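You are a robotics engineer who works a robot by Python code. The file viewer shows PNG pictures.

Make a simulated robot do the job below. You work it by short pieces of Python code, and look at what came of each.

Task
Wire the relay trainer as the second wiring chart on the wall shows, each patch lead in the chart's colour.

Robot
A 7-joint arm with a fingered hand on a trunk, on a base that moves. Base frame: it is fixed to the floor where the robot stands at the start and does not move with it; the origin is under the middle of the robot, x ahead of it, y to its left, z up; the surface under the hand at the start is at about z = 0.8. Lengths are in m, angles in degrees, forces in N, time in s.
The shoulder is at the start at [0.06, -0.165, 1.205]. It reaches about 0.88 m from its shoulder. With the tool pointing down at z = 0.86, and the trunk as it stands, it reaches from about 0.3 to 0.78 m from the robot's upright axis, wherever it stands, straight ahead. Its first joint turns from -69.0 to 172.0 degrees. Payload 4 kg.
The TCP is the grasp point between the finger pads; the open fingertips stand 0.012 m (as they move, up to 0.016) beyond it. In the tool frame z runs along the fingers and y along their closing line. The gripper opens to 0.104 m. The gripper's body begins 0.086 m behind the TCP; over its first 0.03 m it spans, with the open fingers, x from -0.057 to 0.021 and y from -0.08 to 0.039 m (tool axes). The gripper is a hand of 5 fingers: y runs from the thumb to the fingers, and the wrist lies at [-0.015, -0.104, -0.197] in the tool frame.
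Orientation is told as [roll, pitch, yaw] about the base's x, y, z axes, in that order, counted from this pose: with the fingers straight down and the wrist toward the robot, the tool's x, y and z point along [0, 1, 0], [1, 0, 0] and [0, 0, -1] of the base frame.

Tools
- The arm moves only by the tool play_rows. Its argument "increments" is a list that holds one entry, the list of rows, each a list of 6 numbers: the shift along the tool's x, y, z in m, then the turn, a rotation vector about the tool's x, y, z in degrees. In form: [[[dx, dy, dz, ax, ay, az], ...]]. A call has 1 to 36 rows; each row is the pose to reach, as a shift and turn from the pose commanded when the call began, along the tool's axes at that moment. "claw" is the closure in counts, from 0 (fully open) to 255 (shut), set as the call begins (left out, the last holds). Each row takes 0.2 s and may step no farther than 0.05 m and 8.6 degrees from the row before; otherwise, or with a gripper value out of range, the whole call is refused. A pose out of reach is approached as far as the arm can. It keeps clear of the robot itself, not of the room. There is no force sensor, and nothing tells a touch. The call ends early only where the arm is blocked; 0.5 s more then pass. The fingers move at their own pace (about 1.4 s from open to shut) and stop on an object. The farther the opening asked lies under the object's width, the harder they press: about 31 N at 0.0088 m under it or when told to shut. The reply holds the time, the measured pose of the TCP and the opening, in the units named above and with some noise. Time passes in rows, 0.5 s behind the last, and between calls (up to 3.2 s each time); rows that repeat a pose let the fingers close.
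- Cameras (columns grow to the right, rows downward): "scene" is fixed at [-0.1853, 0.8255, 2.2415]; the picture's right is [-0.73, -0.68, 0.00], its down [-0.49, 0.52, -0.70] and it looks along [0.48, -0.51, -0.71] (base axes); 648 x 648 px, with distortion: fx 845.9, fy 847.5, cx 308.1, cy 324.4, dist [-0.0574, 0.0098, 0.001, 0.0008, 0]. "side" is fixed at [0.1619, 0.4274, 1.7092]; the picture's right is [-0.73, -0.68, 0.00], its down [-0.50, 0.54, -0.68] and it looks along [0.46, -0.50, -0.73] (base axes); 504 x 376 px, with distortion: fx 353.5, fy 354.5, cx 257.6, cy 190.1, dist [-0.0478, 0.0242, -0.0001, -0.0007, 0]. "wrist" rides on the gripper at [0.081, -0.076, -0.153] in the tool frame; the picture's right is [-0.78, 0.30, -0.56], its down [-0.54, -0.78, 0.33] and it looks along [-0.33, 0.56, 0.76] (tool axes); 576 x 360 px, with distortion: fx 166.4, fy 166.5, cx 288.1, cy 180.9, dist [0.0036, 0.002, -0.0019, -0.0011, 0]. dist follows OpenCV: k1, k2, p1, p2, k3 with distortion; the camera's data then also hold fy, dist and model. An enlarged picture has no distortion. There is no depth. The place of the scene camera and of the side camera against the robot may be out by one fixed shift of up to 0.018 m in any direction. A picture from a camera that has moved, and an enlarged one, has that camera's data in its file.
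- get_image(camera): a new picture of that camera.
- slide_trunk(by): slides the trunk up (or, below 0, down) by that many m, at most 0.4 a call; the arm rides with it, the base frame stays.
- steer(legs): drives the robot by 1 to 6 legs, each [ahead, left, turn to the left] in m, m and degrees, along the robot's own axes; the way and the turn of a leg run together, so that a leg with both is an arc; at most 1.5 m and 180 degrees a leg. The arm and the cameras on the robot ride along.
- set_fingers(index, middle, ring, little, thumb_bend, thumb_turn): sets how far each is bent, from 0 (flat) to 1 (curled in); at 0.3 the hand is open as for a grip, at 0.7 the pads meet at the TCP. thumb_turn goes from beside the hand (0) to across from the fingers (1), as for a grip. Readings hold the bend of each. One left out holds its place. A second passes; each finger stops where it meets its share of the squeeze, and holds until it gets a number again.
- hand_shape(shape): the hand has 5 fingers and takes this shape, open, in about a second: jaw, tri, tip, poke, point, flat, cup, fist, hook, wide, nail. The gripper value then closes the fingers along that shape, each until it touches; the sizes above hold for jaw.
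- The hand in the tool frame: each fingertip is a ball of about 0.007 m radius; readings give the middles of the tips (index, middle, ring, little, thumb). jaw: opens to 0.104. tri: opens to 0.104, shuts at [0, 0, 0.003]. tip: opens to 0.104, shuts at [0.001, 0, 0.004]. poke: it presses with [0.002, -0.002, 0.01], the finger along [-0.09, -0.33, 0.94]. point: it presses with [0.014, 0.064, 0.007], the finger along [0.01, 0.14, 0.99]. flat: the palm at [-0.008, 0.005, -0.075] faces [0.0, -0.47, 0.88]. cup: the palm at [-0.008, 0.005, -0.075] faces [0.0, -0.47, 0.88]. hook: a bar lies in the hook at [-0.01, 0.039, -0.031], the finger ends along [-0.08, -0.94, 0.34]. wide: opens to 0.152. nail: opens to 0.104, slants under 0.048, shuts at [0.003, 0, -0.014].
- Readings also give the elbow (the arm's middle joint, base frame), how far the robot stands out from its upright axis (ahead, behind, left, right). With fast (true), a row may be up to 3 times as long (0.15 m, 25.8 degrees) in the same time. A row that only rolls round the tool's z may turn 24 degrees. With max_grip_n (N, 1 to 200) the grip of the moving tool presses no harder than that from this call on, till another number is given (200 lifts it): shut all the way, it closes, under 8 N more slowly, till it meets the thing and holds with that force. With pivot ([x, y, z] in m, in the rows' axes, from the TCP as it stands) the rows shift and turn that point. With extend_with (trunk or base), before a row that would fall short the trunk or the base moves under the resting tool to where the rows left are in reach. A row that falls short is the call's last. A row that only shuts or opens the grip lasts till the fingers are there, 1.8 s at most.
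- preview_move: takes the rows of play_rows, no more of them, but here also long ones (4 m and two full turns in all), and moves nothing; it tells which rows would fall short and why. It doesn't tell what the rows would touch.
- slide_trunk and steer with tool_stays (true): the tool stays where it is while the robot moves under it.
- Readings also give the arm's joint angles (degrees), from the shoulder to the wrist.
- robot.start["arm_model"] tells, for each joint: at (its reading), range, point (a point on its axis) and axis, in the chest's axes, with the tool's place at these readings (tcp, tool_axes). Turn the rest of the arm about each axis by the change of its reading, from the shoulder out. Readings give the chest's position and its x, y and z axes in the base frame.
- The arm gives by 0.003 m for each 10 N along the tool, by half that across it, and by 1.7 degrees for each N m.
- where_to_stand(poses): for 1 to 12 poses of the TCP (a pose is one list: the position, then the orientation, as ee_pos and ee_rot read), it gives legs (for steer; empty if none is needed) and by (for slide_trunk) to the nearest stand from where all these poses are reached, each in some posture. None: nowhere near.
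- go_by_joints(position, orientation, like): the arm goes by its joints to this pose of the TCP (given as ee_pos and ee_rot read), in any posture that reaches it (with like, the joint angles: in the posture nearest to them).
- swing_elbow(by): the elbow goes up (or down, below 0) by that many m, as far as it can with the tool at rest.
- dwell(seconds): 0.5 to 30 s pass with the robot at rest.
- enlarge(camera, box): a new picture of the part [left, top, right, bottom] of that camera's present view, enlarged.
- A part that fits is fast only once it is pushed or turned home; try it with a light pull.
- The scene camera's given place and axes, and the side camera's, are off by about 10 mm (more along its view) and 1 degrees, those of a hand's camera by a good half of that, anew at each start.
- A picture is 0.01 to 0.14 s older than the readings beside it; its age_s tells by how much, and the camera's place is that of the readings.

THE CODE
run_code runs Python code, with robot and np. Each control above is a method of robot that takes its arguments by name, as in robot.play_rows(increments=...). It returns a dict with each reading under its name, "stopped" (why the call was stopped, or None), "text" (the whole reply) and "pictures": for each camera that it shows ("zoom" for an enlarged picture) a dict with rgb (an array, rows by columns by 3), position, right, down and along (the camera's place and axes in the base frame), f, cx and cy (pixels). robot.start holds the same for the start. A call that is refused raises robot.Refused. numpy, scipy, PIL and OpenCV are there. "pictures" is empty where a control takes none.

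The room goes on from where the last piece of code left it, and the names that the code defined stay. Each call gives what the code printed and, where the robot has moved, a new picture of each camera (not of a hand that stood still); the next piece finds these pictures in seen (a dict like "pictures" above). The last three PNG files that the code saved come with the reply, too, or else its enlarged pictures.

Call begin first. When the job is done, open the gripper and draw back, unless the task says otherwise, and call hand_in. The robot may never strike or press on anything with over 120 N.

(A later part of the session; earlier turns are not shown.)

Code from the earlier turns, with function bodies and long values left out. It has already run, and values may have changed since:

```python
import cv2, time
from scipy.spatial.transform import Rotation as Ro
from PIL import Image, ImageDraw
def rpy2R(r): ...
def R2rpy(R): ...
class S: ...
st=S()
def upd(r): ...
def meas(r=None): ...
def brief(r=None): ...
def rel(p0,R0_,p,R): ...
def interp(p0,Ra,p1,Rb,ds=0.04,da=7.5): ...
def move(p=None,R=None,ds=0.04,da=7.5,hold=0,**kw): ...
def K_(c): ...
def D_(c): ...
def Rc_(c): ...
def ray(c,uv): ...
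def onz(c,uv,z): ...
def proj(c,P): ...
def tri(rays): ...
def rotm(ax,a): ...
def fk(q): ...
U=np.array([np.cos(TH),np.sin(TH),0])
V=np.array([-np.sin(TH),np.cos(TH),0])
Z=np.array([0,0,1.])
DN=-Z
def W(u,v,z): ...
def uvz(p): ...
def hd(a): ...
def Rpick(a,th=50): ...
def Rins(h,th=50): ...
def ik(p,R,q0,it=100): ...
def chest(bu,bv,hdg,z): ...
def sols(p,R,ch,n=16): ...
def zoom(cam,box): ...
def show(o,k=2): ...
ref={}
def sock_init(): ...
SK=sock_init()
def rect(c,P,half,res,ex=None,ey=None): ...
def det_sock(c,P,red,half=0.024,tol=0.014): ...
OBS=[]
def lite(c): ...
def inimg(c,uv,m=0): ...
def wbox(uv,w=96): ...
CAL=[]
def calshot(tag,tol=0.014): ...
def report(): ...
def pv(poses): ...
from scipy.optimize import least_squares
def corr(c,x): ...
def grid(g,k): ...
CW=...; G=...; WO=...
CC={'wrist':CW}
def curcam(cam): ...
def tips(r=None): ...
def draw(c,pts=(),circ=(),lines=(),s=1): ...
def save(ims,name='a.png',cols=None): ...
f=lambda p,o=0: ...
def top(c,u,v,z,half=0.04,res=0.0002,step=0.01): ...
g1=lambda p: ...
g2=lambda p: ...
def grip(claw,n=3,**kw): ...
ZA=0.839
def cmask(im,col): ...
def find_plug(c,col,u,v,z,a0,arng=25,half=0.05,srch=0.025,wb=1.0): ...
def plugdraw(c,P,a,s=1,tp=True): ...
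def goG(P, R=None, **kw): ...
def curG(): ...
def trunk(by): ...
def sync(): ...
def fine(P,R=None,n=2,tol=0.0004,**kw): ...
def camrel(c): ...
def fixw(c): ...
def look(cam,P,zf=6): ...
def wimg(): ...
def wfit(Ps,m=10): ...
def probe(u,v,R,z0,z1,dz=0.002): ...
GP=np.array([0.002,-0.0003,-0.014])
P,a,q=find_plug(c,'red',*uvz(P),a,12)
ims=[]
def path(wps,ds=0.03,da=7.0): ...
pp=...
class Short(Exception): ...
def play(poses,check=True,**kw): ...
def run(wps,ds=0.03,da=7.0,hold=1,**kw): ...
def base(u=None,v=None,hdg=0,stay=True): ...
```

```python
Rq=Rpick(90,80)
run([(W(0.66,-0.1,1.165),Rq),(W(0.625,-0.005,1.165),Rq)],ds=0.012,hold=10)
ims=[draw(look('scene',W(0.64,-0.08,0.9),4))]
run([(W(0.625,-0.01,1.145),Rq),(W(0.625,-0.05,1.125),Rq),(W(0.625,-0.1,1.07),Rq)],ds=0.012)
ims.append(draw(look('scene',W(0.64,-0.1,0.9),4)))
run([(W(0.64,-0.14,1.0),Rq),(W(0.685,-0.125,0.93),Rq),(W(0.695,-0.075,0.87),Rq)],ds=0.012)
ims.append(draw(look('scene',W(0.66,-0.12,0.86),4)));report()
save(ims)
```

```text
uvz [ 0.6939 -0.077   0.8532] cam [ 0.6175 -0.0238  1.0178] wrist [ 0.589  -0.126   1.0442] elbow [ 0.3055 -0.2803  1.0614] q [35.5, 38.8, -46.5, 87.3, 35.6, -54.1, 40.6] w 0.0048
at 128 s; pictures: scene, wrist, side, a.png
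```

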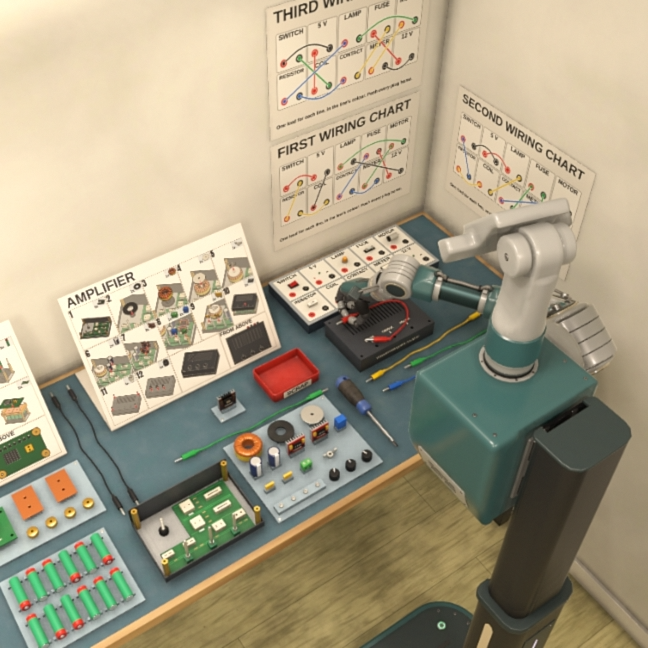

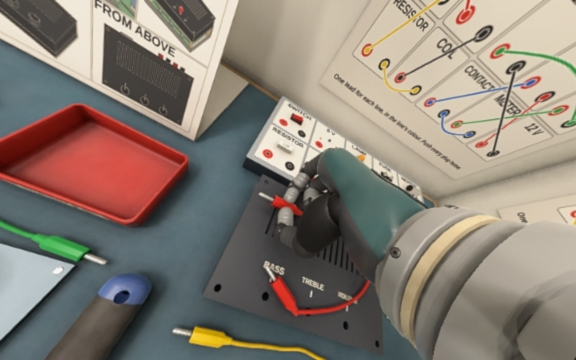

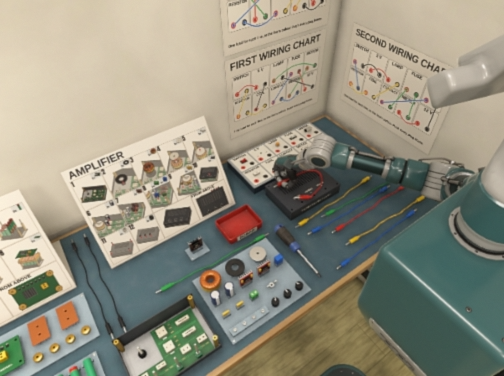

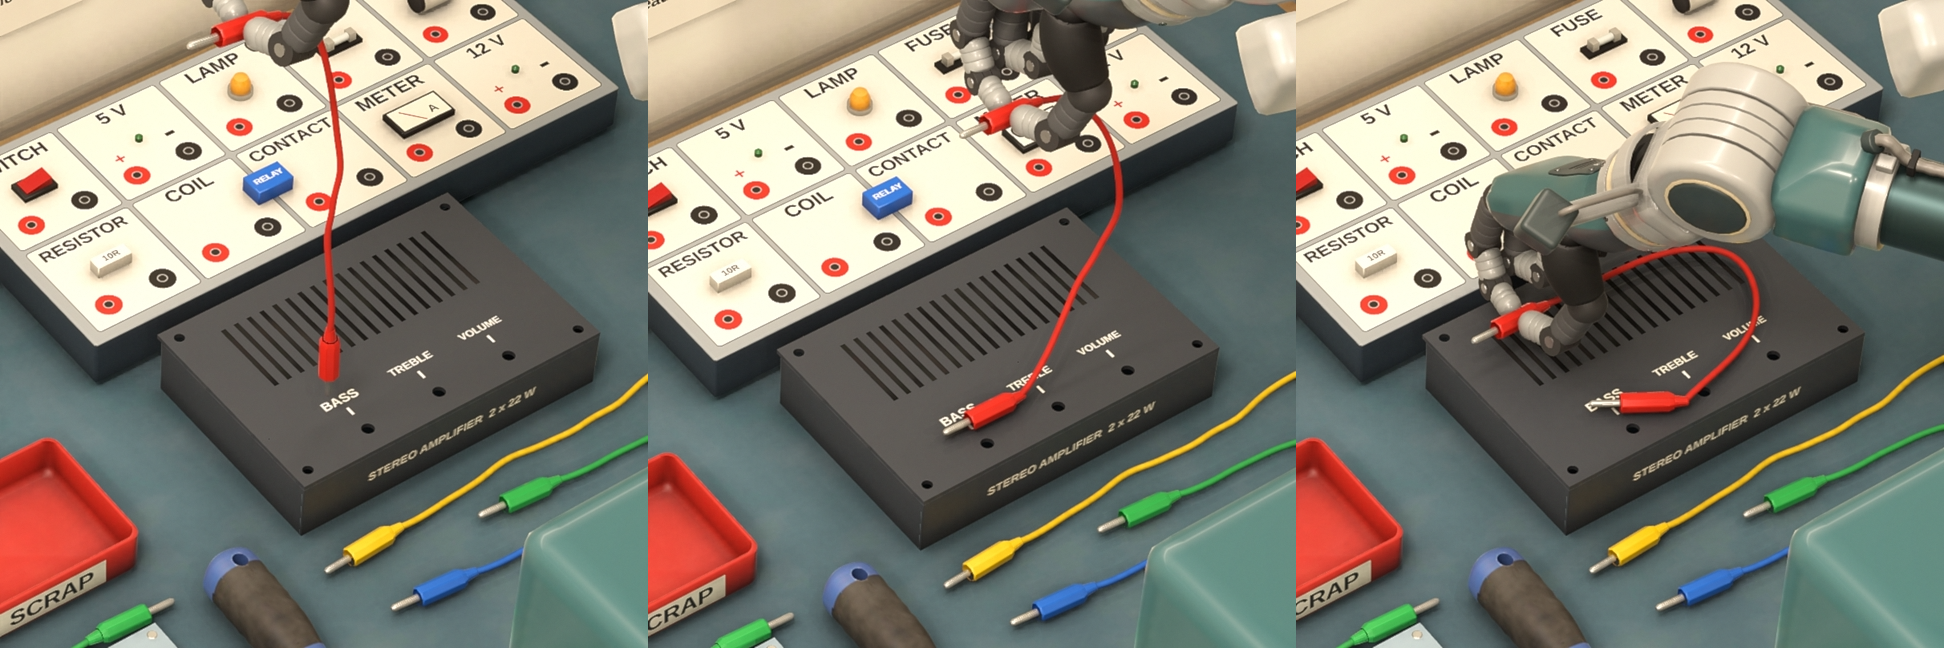

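```python
run([(W(0.69,-0.075,0.849),Rpick(90,85))],ds=0.006);print(uvz(curG()))
grip(200,3);run([(W(0.69,-0.09,0.89),Rpick(90,70))],ds=0.015)
upd(robot.hand_shape(shape='tip'));grip(198,max_grip_n=200);GP=np.array([0.0005,-0.0005,0.0037])
P=W(0.69,-0.072,ZA+0.005)
run([(P-0.04*V+0.03*Z,Rpick(90,52))])
c=look('wrist',P,5);P,a,q=find_plug(c,'red',*uvz(P),90,40);print(uvz(P),a,q)
s=look('scene',P,8);P2,a2,q2=find_plug(s,'red',*uvz(P),a,10);print(uvz(P2),a2,q2)
save([plugdraw(c,P,a,1.4),plugdraw(s,P,a)])
```

```text
[ 0.6895 -0.0753  0.8491]
[ 0.6926 -0.0711  0.844 ] 107.0 0.91388255
[ 0.6925 -0.0703  0.844 ] 106.5 0.7606495
at 137 s; pictures: scene, wrist, side, a.png
```

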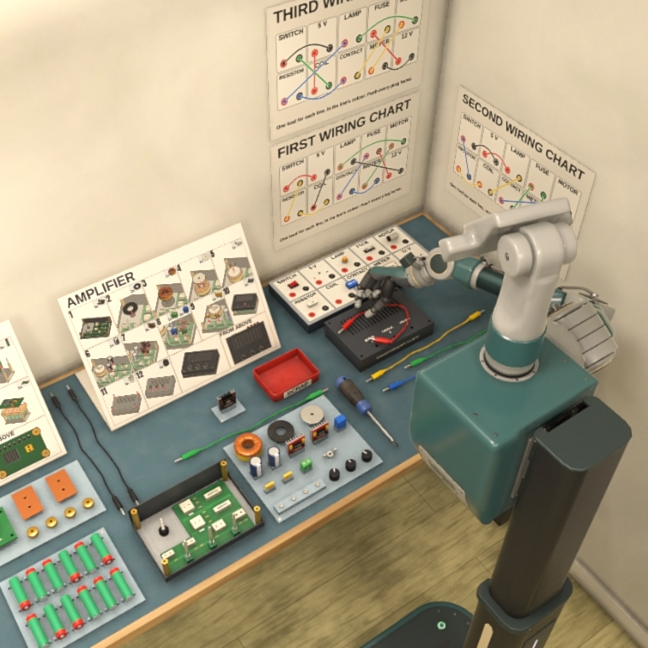

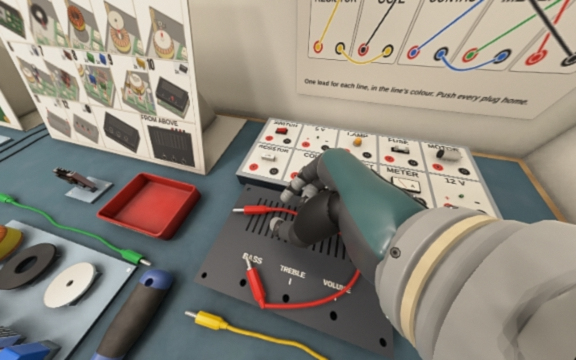

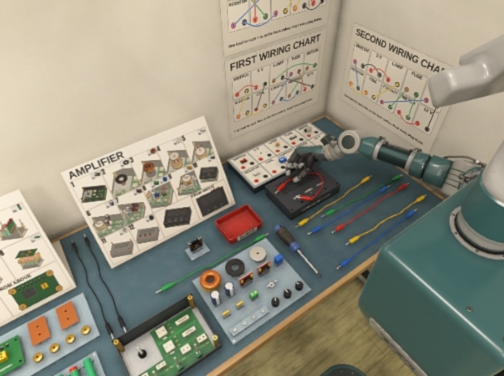

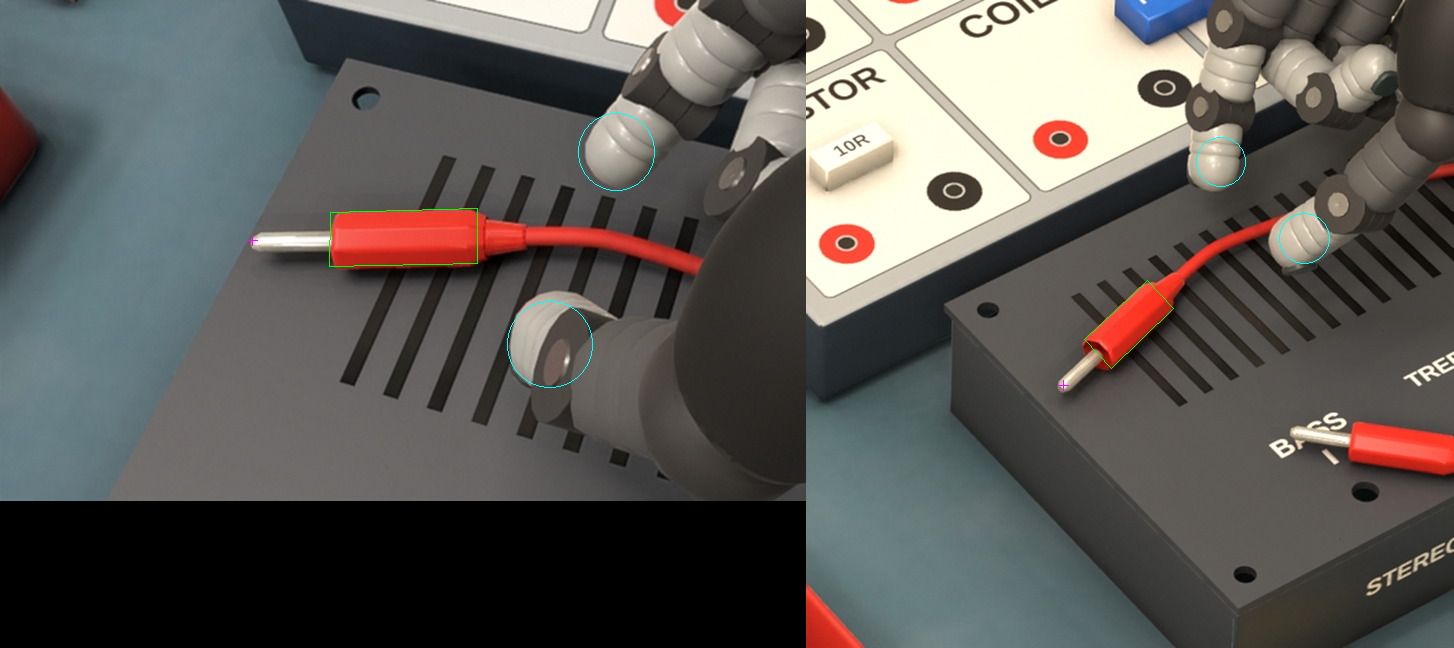

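```python
def descend(Pg,zs):
    for dz in zs:
        r=goG(Pg+dz*Z,hold=1);print(' ',dz,uvz(curG()-Pg),uvz(tips())[[0,4],2]-Pg[2])
Rp=Rpick(a,52);Pg=P-0.002*hd(a)
run([(Pg+0.025*Z,Rp)]);fine(Pg+0.010*Z,Rp,n=1)
descend(Pg,[0.005,0.003,0.001,0.0])
ims=[plugdraw(look('wrist',P,7),P,a,1.1),plugdraw(look('scene',P,12),P,a,0.8)]
r=grip(255,6,max_grip_n=3);print(r['grip_width'],r['fingertips'][0],r['fingertips'][4],uvz(curG()-Pg))
ims+=[plugdraw(look('wrist',P,7),P,a,1.1),plugdraw(look('scene',P,12),P,a,0.8)]
r=move(st.p+0.016*Z,ds=0.008,hold=1);print(r['grip_width'],r['fingertips'][0],r['fingertips'][4],uvz(curG()-Pg))
ims+=[plugdraw(look('wrist',curG(),7),curG()+0.002*hd(a),a,1.1),plugdraw(look('scene',curG(),12),curG()+0.002*hd(a),a,0.8)]
save(ims[::2]+ims[1::2],cols=3)
```

```text
0.005 [ 0.0013 -0.0002  0.0063] [0.0055 0.0062]
  0.003 [0.0023 0.0002 0.0057] [0.0054 0.0066]
  0.001 [ 0.0028 -0.      0.0071] [0.0067 0.008 ]
  0.0 [0.002  0.0003 0.0042] [0.0061 0.0079]
0.0192 [0.0016, 0.0117, 0.0018] [0.0025, -0.0119, 0.0023] [0.0035 0.001  0.0036]
0.0079 [0.0002, 0.011, 0.0039] [-0.0001, -0.0103, 0.003] [ 0.0024 -0.0001  0.0155]
at 144 s; pictures: scene, wrist, side, a.png
```

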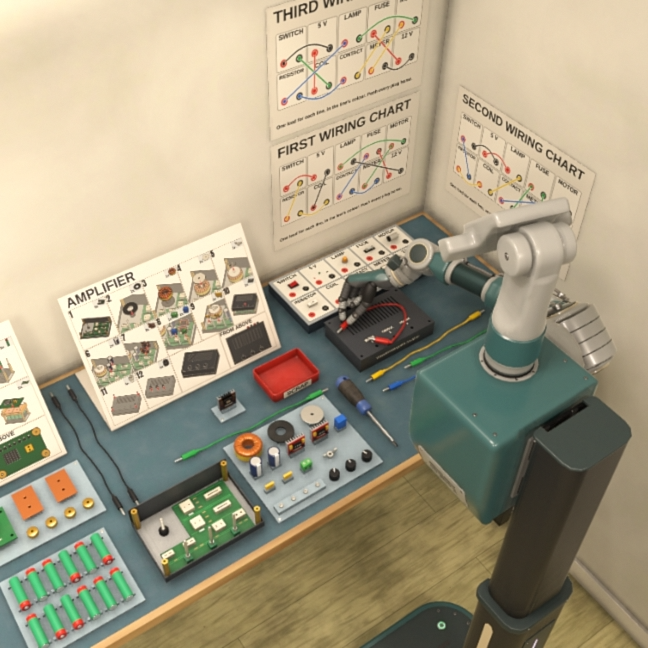

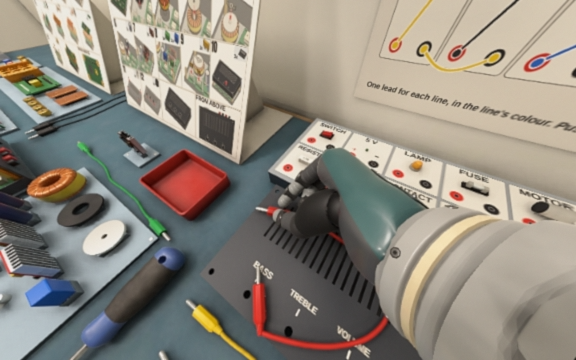

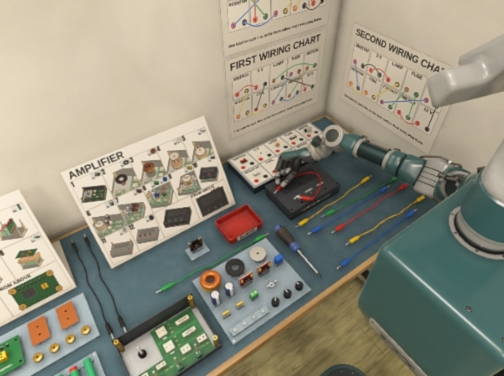

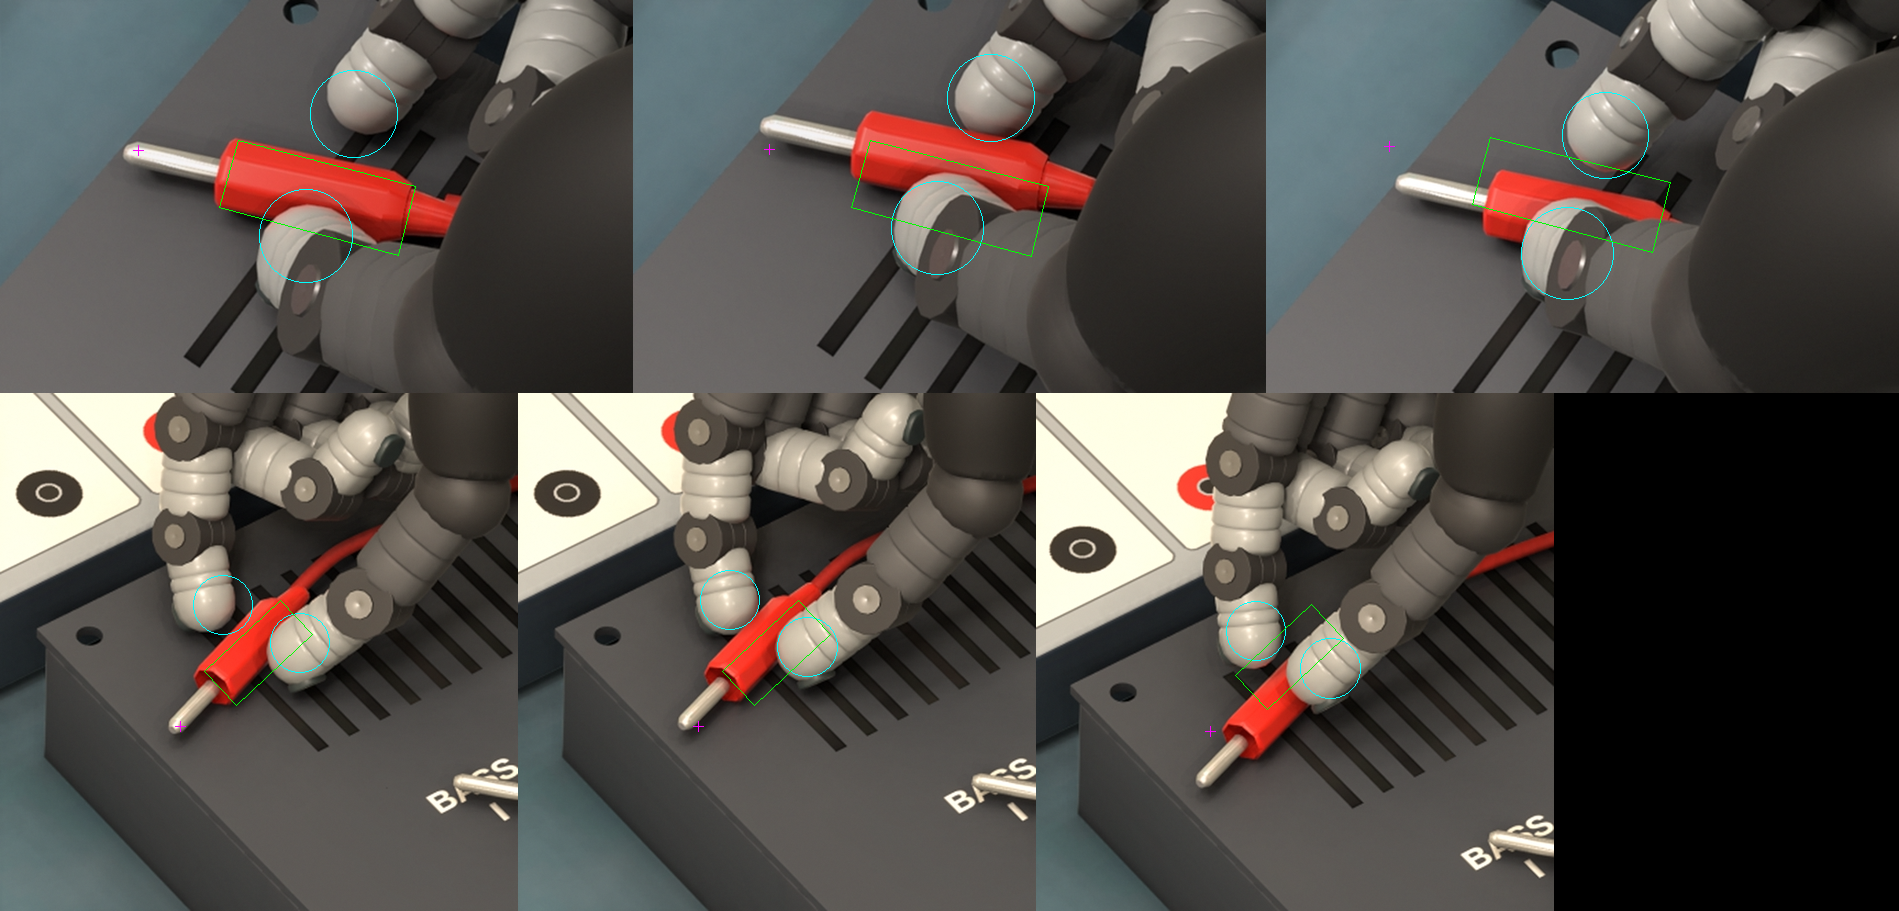

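```python
move(st.p+0.025*Z);upd(robot.hand_shape(shape='nail'));r=grip(200,max_grip_n=200);print(r['grip_width'])
GP=np.array([0.003,-0.0005,-0.0142])
def locate(col,P,a,arng=25,th=60,srch=0.025,**kw):
    run([(P-0.04*hd(a)+0.03*Z,Rpick(a,th))])
    c=look('wrist',P,5);P,a,q=find_plug(c,col,*uvz(P),a,arng,srch=srch,**kw);print('plug',uvz(P),a,round(q,2))
    return P,a,q,c
P,a,q,c=locate('red',P,a)
Rp=Rpick(a,60);Pg=P-0.004*hd(a)
run([(Pg+0.025*Z,Rp)]);fine(Pg+0.010*Z,Rp,n=1)
descend(Pg,[0.005,0.003,0.001])
ims=[plugdraw(look('wrist',P,7),P,a,1.1),plugdraw(look('scene',P,12),P,a,0.8)]
r=grip(255,8,max_grip_n=5);print(r['grip_width'],r['fingertips'][0],r['fingertips'][4],uvz(curG()-Pg))
ims+=[plugdraw(look('wrist',P,7),P,a,1.1),plugdraw(look('scene',P,12),P,a,0.8)]
r=move(st.p+0.016*Z,ds=0.008,hold=1);print(r['grip_width'],r['fingertips'][0],r['fingertips'][4],uvz(curG()-Pg))
ims+=[plugdraw(look('wrist',curG(),7),curG()+0.004*hd(a),a,1.1),plugdraw(look('scene',curG(),12),curG()+0.004*hd(a),a,0.8)]
save(ims[::2]+ims[1::2],cols=3)
```

```text
0.0224
plug [ 0.6957 -0.068   0.844 ] 109.0 0.94
  0.005 [-0.0007 -0.0001  0.0061] [0.006  0.0061]
  0.003 [-0.0006 -0.0005  0.0057] [0.0057 0.0076]
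  0.001 [ 0.0008 -0.0004  0.0054] [0.0048 0.0073]
0.0073 [0.0038, 0.009, -0.0139] [0.0028, -0.0133, -0.0162] [ 0.0008 -0.0012  0.0035]
0.0066 [0.0043, 0.0091, -0.0129] [0.003, -0.013, -0.0154] [-0.0002 -0.0015  0.016 ]
at 156 s; pictures: scene, wrist, side, a.png
```

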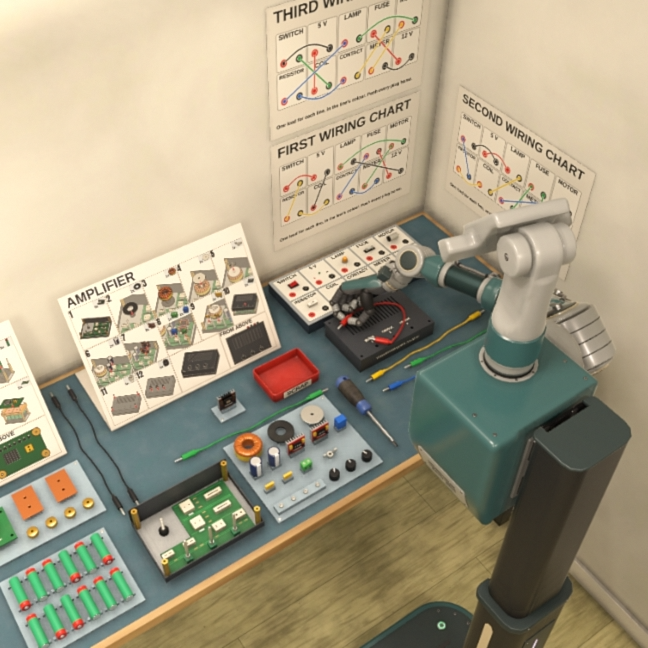

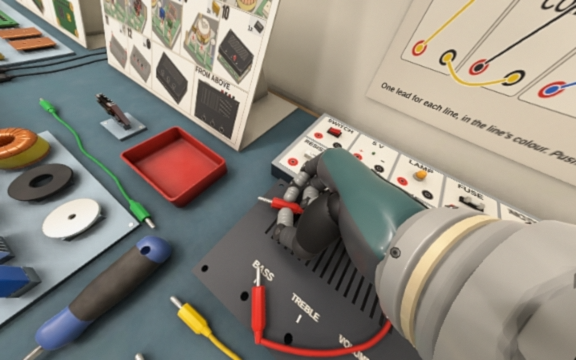

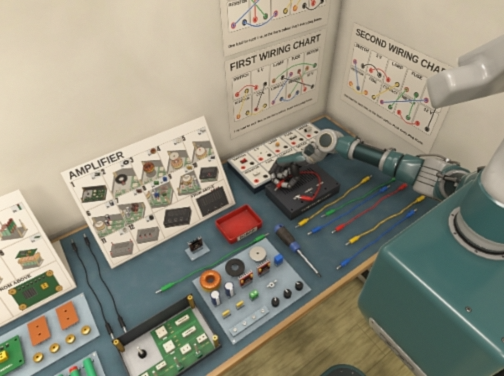

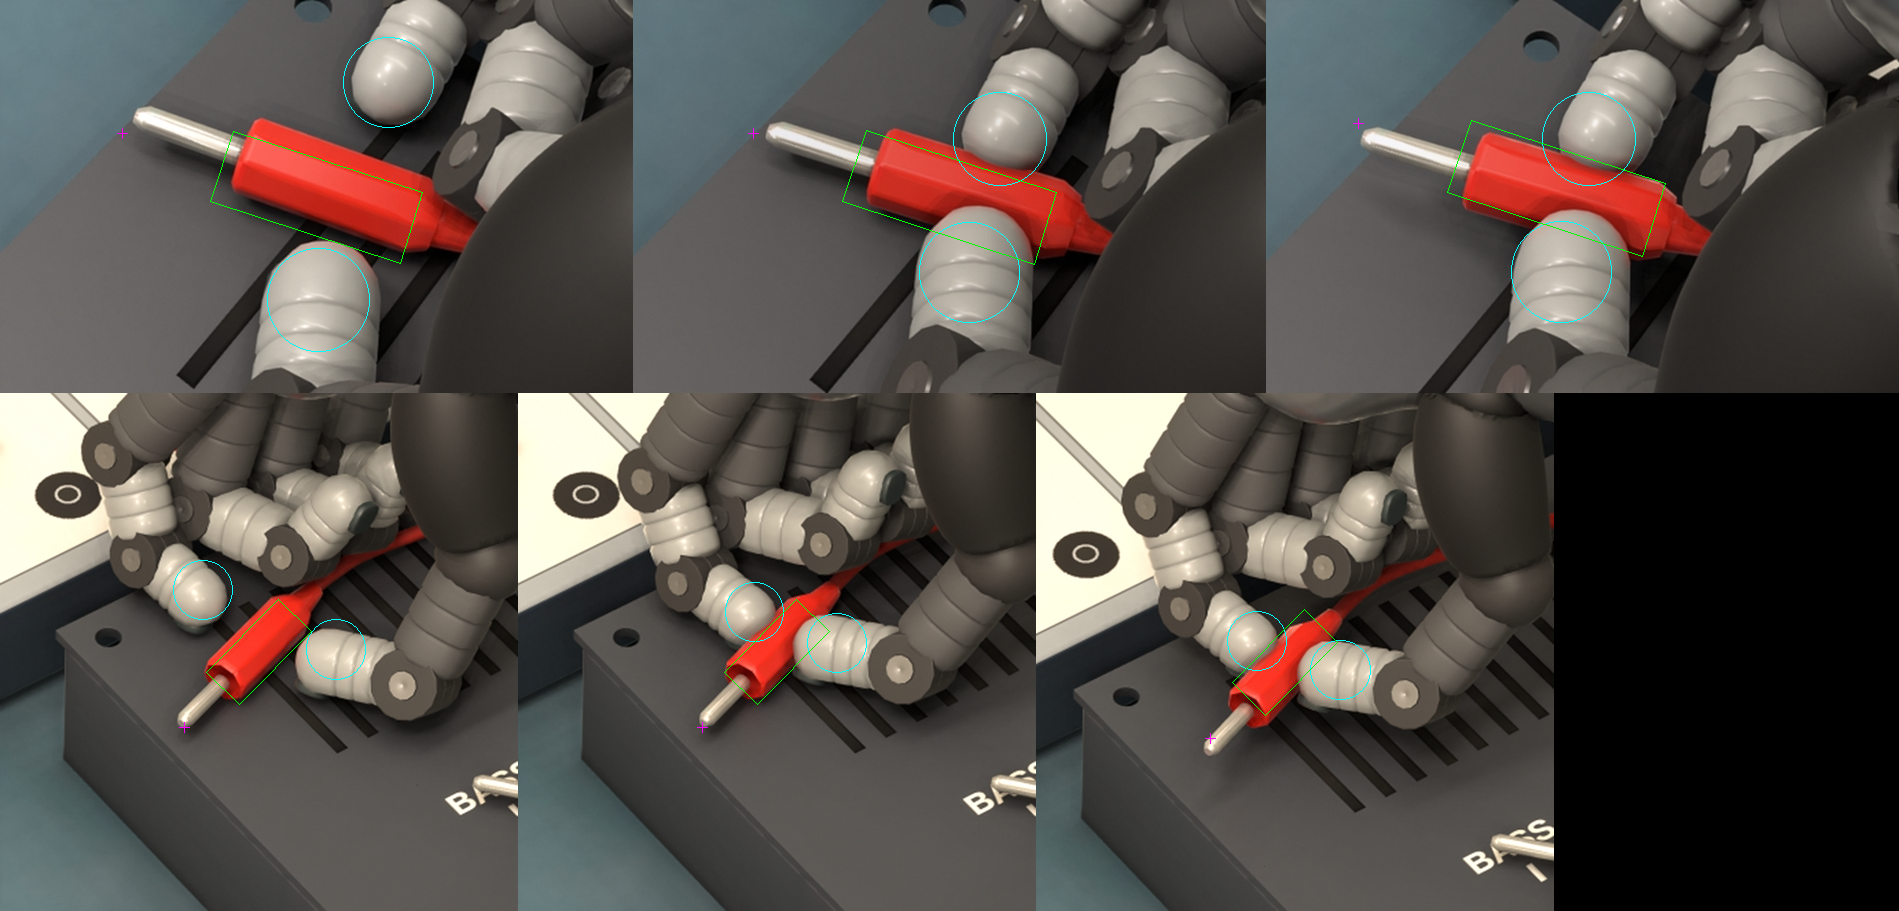

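```python
r=grip(255,2,max_grip_n=20);print(r['grip_width'])
run([(W(0.70,-0.09,0.90),None)],ds=0.015)
base(0.21,0.09)
run([(W(0.73,-0.13,0.92),Rins(-71,60))],da=6);report()
ims=[draw(look('scene',curG(),4))]
run([(W(0.79,-0.17,0.905),Rins(0,60))],da=6,hold=2);report()
ims.append(draw(look('scene',curG(),4)))
cw=look('wrist',curG()-0.015*Z,6);cs=look('scene',curG()-0.015*Z,12)
Pc=curG()-0.004*Z
save(ims+[plugdraw(cw,Pc,DN,1.4),plugdraw(cs,Pc,DN)],cols=2)
```

```text
0.0053
base [0.2093 0.0896] 0.0 None chest z 1.2754
uvz [ 0.7349 -0.143   0.9157] cam [ 0.6074 -0.0035  0.9209] wrist [ 0.5832 -0.0218  1.0259] elbow [ 0.4147 -0.2918  1.0549] q [31.8, 42.1, -65.6, 112.0, -21.2, -90.4, 22.1] w 0.0051
uvz [ 0.8035 -0.1712  0.9012] cam [ 0.6301 -0.2463  0.9074] wrist [ 0.6398 -0.2745  1.0125] elbow [ 0.3639 -0.3749  1.1448] q [32.8, 64.5, -60.4, 90.8, -29.6, 14.8, 18.7] w 0.0045
at 168 s; pictures: scene, wrist, side, a.png
```

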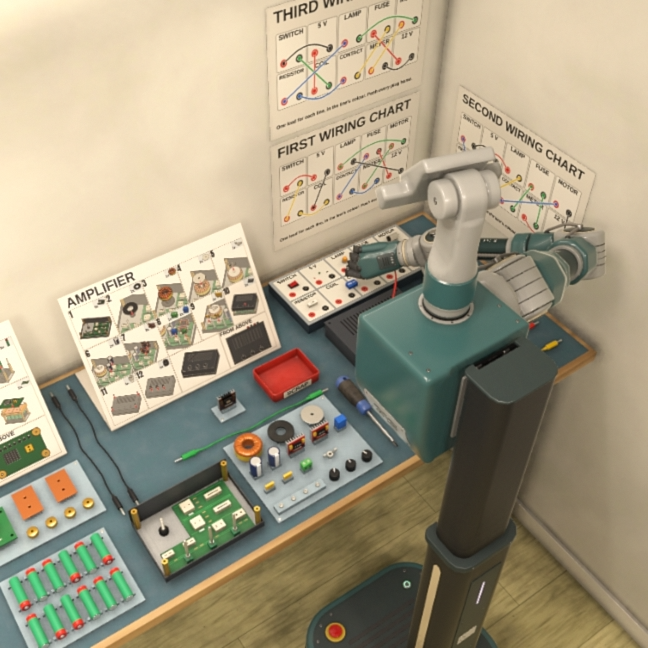

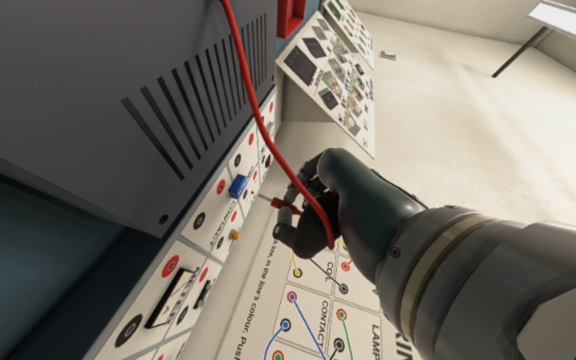

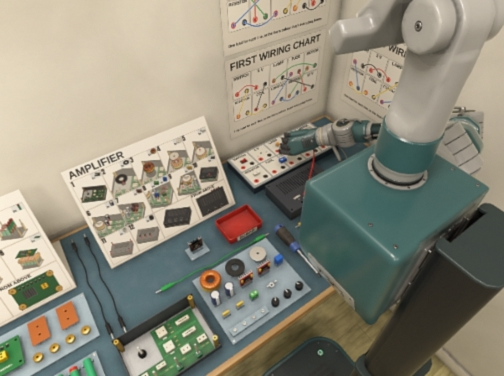

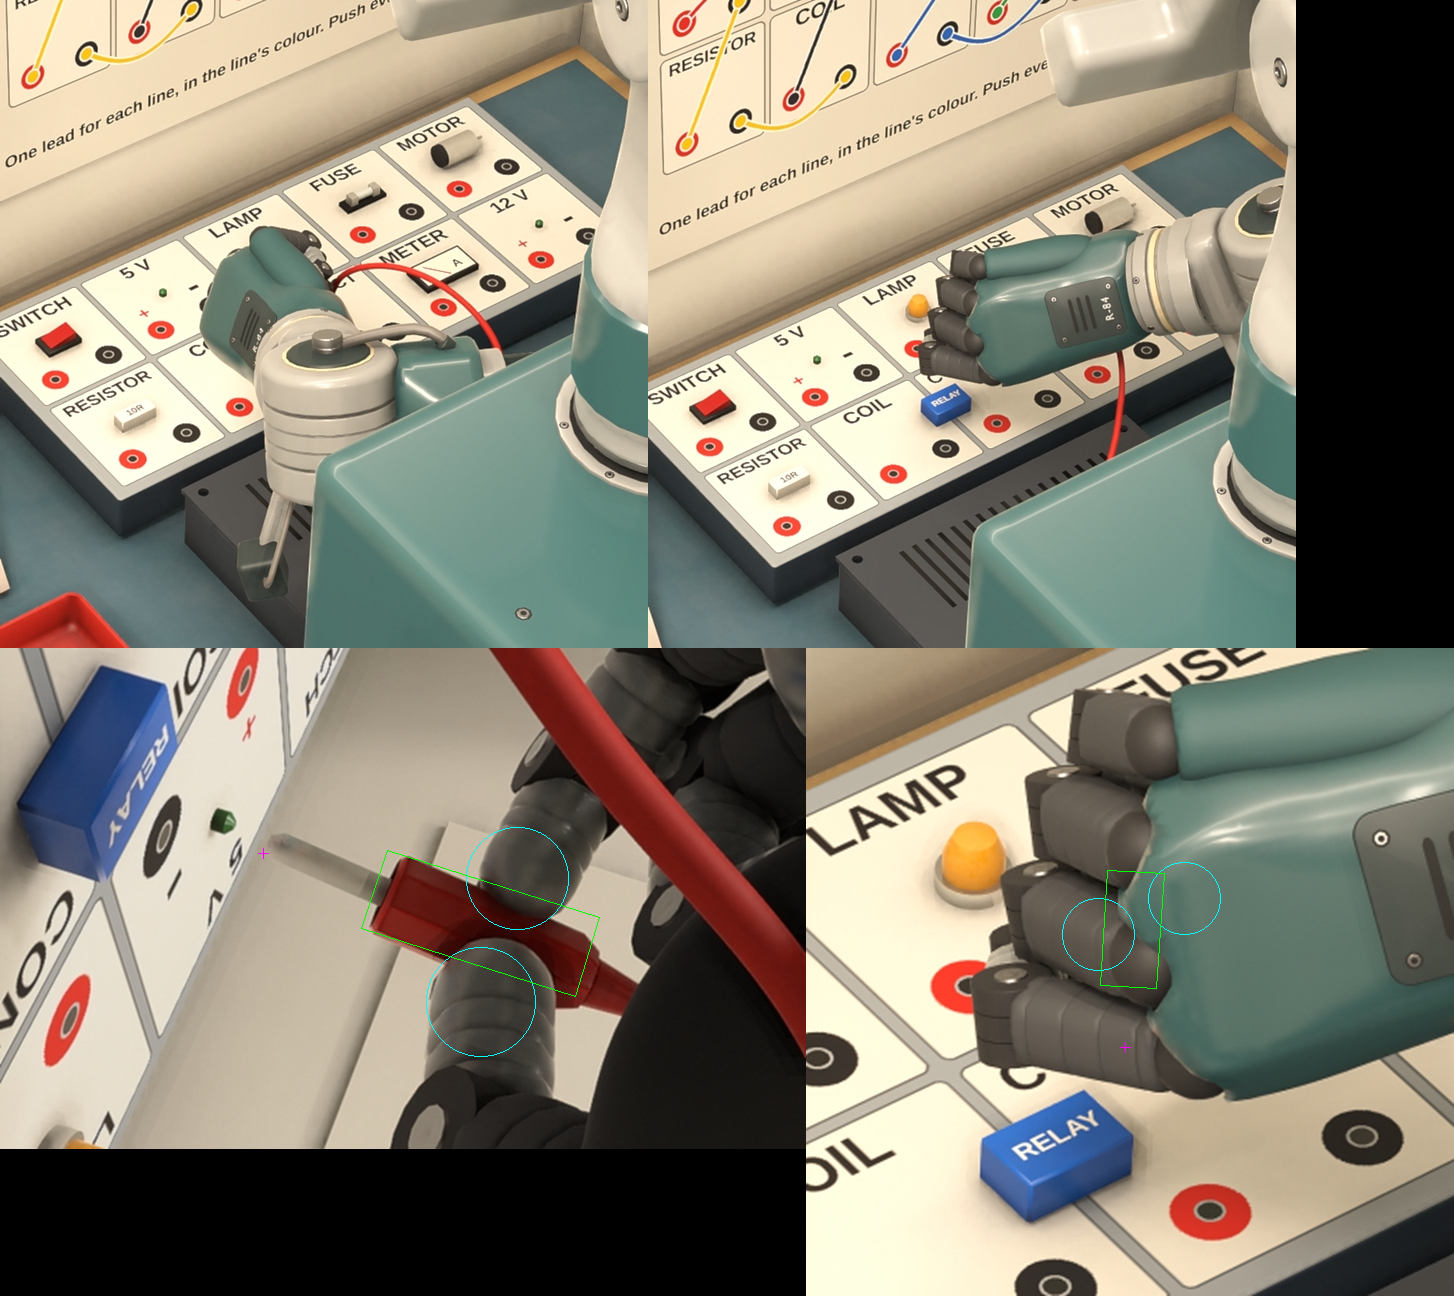

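```python
# aspect ratio of the grid from free camera poses
def res(x):
    g=G.copy();g[5]=x[0];out=[]
    for j in range(len(CAL)):
        c=corr(corr(CAL[j][1],CW),x[1+6*j:7+6*j]);o=[w for w in WO if w[0]==j]
        out.append(((proj(c,np.array([grid(g,w[1]) for w in o]))-np.array([w[2] for w in o]))/c['f']*1000).ravel())
    return np.concatenate(out)
s=least_squares(res,np.r_[G[5],np.zeros(6*len(CAL))],loss='soft_l1',f_scale=0.5);print(G,s.x[0],np.std(s.fun))
G[5]=s.x[0]
for k in SK: SK[k]=grid(G,k)
ob=[o for o in OBS if o[0]=='scene']
s=least_squares(lambda x:np.r_[np.concatenate([(proj(corr(o[2],x),SK[o[3]])[0]-o[4])/o[2]['f']/0.0001 for o in ob]),x[:3]/0.015,x[3:]/0.017],CC['scene']);print(CC['scene'],s.x,np.std(s.fun[:-6]));CC['scene']=s.x
ZB=G[2];TC=W(0.835,-0.201,ZB);TH_=(0.2,0.088);TR=0.0002
def normw(im,k):
    g=im[...,1].astype(np.float32);return g
ts=[]
for nm in ['scene_l','scene_r']:
    c=corr(ref[nm],CC['scene']);im,TG=rect(c,TC,TH_,TR);uv=proj(c,TG[::4,::4].reshape(-1,3));ok=inimg(c,uv,4).reshape(TG[::4,::4].shape[:2])
    ok=cv2.resize(ok.astype(np.float32),im.shape[1::-1],interpolation=cv2.INTER_NEAREST);ok=cv2.erode(ok,np.ones((9,9)));ts.append((im.astype(np.float32),ok))
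wl=cv2.GaussianBlur(ts[0][1],(0,0),15)*ts[0][1];wr=cv2.GaussianBlur(ts[1][1],(0,0),15)*ts[1][1]
TEX=((ts[0][0]*wl[...,None]+ts[1][0]*wr[...,None])/(wl+wr+1e-6)[...,None]).astype(np.uint8)
im=Image.fromarray(TEX).resize((1600,704));im.save('a.png')
```

```text
[ 0.7734 -0.0293  0.833  -0.0002  0.0383  0.0805] 0.08081225700897408 0.17769727617475706
[ 0.004   0.0089  0.0112 -0.0074 -0.0029 -0.0084] [ 0.0099  0.0125  0.0095 -0.0055 -0.0059 -0.0073] 0.15465166159298496
at 168 s; pictures: a.png
```

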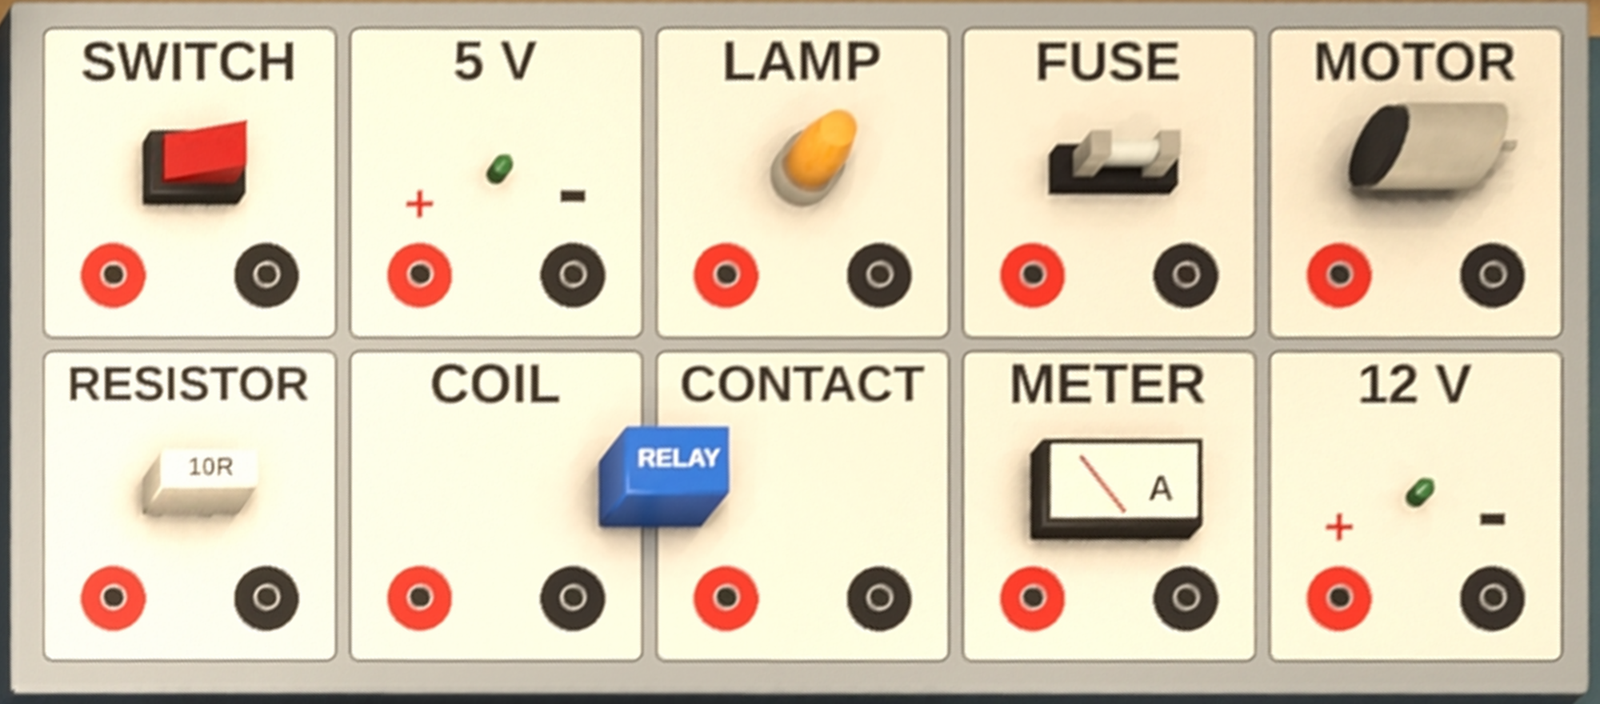

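```python
def mp(x,y): return TC-V*((x+.5)*0.00025-0.2)-U*((y+.5)*0.00025-0.088)
FE=[(SK[k],0.0105,0.0105,k) for k in SK]
for x0,x1,y in [(80,297,61),(452,537,61),(722,883,61),(1036,1182,61),(1313,1517,58),(67,310,384),(430,561,384),(680,926,384),(1010,1207,384),(1358,1472,384)]:
    n=max(1,round((x1-x0)/62))
    for i in range(n): FE.append((mp(x0+(x1-x0)*(i+.5)/n,y),(x1-x0)/n*0.000125+0.001,0.0068,'t'))
for x,y in [(419,203),(572,196),(1339,526),(1492,519)]: FE.append((mp(x,y),0.006,0.006,'s'))
for x in [343,650,957,1263]:
    FE+=[(mp(x,344),0.008,0.0055,'j'),(mp(x,650),0.008,0.007,'j'),(mp(x,38),0.008,0.006,'j')]
for x in [50,1555]: FE+=[(mp(x,344),0.006,0.0055,'j'),(mp(x,650),0.006,0.007,'j')]
TEXG=TEX[...,1].astype(np.float32)
def match_feats(c,sr):
    g=c['rgb'][...,1].astype(np.float32);H_,W_=g.shape;out=[];Rc=Rc_(c);o=np.array(c['position']);Ki=np.linalg.inv(K_(c))
    for P,hx,hy,nm in FE:
        Q=np.array([P+V*sx*hx+U*sy*hy for sx,sy in [(1,1),(1,-1),(-1,-1),(-1,1)]])
        if ((Q-o)@c['along']).min()<0.04: continue
        uv=proj(c,Q);x0,y0=np.floor(uv.min(0)).astype(int);x1,y1=np.ceil(uv.max(0)).astype(int)
        if x0-sr<0 or y0-sr<0 or x1+sr>=W_ or y1+sr>=H_ or (x1-x0)*(y1-y0)<100: continue
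        ss=4;xs=x0+(np.arange((x1-x0+1)*ss)+.5)/ss-.5;ys=y0+(np.arange((y1-y0+1)*ss)+.5)/ss-.5
        X,Y=np.meshgrid(xs,ys);d=np.stack([X,Y,np.ones_like(X)],-1)@(Rc@Ki).T;Pw=o+d*((ZB-o[2])/d[...,2])[...,None]
        tx=(-(Pw-TC)@V)/TR+(TEXG.shape[1]-1)/2;ty=(-(Pw-TC)@U)/TR+(TEXG.shape[0]-1)/2
        t=cv2.remap(TEXG,tx.astype(np.float32),ty.astype(np.float32),cv2.INTER_LINEAR,borderMode=cv2.BORDER_REPLICATE)
        m=((np.abs((Pw-P)@V)<hx)&(np.abs((Pw-P)@U)<hy)).astype(np.float32)
        sz=(x1-x0+1,y1-y0+1);t=cv2.GaussianBlur(cv2.resize(t,sz,interpolation=cv2.INTER_AREA),(0,0),0.6);m=(cv2.resize(m,sz,interpolation=cv2.INTER_AREA)>0.9).astype(np.float32)
        if m.sum()<40: continue
        r=cv2.matchTemplate(g[y0-sr:y1+sr+1,x0-sr:x1+sr+1],t,cv2.TM_CCOEFF_NORMED,mask=m);r=np.nan_to_num(r,nan=-1,posinf=-1,neginf=-1)
        i,j=np.unravel_index(r.argmax(),r.shape)
        if r[i,j]<0.82 or i in(0,2*sr) or j in(0,2*sr): continue
        gx=(r[i,j+1]-r[i,j-1])/2;gy=(r[i+1,j]-r[i-1,j])/2
        Hs=np.array([[r[i,j+1]+r[i,j-1]-2*r[i,j],(r[i+1,j+1]+r[i-1,j-1]-r[i+1,j-1]-r[i-1,j+1])/4],[0,r[i+1,j]+r[i-1,j]-2*r[i,j]]]);Hs[1,0]=Hs[0,1]
        if np.linalg.eigvalsh(Hs).max()>-1e-4: continue
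        dd=-np.linalg.solve(Hs,[gx,gy])
        if np.abs(dd).max()>1.5: continue
        out.append((P,proj(c,P)[0]+np.array([j-sr,i-sr])+dd,r[i,j],nm))
    return out
def pnp(cs,verbose=True):
    x=np.zeros(6)
    for it in range(3):
        ms=[match_feats(corr(c,x),int(np.ceil(c['f']*[0.022,0.008,0.005][it]))+1) for c in cs]
        def res(x_):
            return np.concatenate([(proj(corr(c,x_),np.array([m[0] for m in mm]))-np.array([m[1] for m in mm])).ravel()/0.4 for c,mm in zip(cs,ms) if mm]+[x_[:3]/0.003,x_[3:]/0.008])
        s=least_squares(res,x,loss='soft_l1' if it==0 else 'cauchy',f_scale=1.5,x_scale=[.001]*3+[.003]*3);x=s.x
    e=s.fun[:-6].reshape(-1,2)*0.4;n=(np.linalg.norm(e,axis=1)<1).sum()
    cov=np.linalg.inv(s.jac.T@s.jac)
    if verbose: print('pnp n',n,'/',len(e),'med',np.round(np.median(np.linalg.norm(e,axis=1)),2) if len(e) else None,'dt mm',(x[:3]*1000).round(1),'dr',np.degrees(x[3:]).round(2),'sd mm',(np.sqrt(np.diag(cov))[:3]*1000).round(2))
    return x,n
def boardshots(w=170):
    c=curcam('wrist');Ps=np.array([f[0] for f in FE]);dep=(Ps-c['position'])@c['along'];uv=proj(c,Ps)
    ok=(dep>0.05)&(uv[:,0]>8)&(uv[:,0]<568)&(uv[:,1]>8)&(uv[:,1]<352)
    hand=np.array([[285,185],[325,146],[430,208],[576,235],[576,360],[400,360],[345,238],[295,258],[275,232]],np.float32)
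    ok&=np.array([cv2.pointPolygonTest(hand,(float(a),float(b)),False)<0 for a,b in uv])
    left=uv[ok];cs=[];h=w*360/576
    while len(left)>2 and len(cs)<4:
        best=None
        for cx in np.arange(w/2,577-w/2,10):
            for cy in np.arange(h/2,361-h/2,8):
                m=(np.abs(left[:,0]-cx)<w/2-12)&(np.abs(left[:,1]-cy)<h/2-12)
                if best is None or m.sum()>best[0].sum(): best=(m,cx,cy)
        if best[0].sum()<2:break
        cs.append(fixw(zoom('wrist',wbox(best[1:],w))));left=left[~best[0]]
    return cs
t=time.time();cs=boardshots();x,n=pnp(cs);print(len(cs),time.time()-t)
run([(W(0.775,-0.12,0.90),Rins(0,20))],da=6,hold=2);report()
cs=boardshots();x,n=pnp(cs)
aT=np.array([0.866,0,0.5]);p,R=meas();Pc=curG()+0.004*R@aT
cw=corr(look('wrist',Pc+0.01*R@aT,7),x);c2=look('scene',Pc+0.01*R@aT,12);c3=look('side',Pc+0.01*R@aT,10)
save([plugdraw(cw,Pc,R@aT,1.4),plugdraw(c2,Pc,R@aT),plugdraw(c3,Pc,R@aT)])
```

```text
pnp n 42 / 42 med 0.1 dt mm [-3.9  0.3 -0.2] dr [ 0.1   0.33 -0.04] sd mm [0.12 0.11 0.07]
4 6.162630796432495
uvz [ 0.7819 -0.1203  0.8867] cam [ 0.6534 -0.1963  1.0028] wrist [ 0.7286 -0.2243  1.0769] elbow [ 0.4694 -0.3472  1.2304] q [79.3, 55.8, -108.0, 84.4, -51.9, 34.4, 84.1] w 0.0026
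pnp n 36 / 36 med 0.24 dt mm [-2.7  1.  -0. ] dr [0.12 0.4  0.02] sd mm [0.28 0.22 0.12]
at 171 s; pictures: scene, wrist, side, a.png
```

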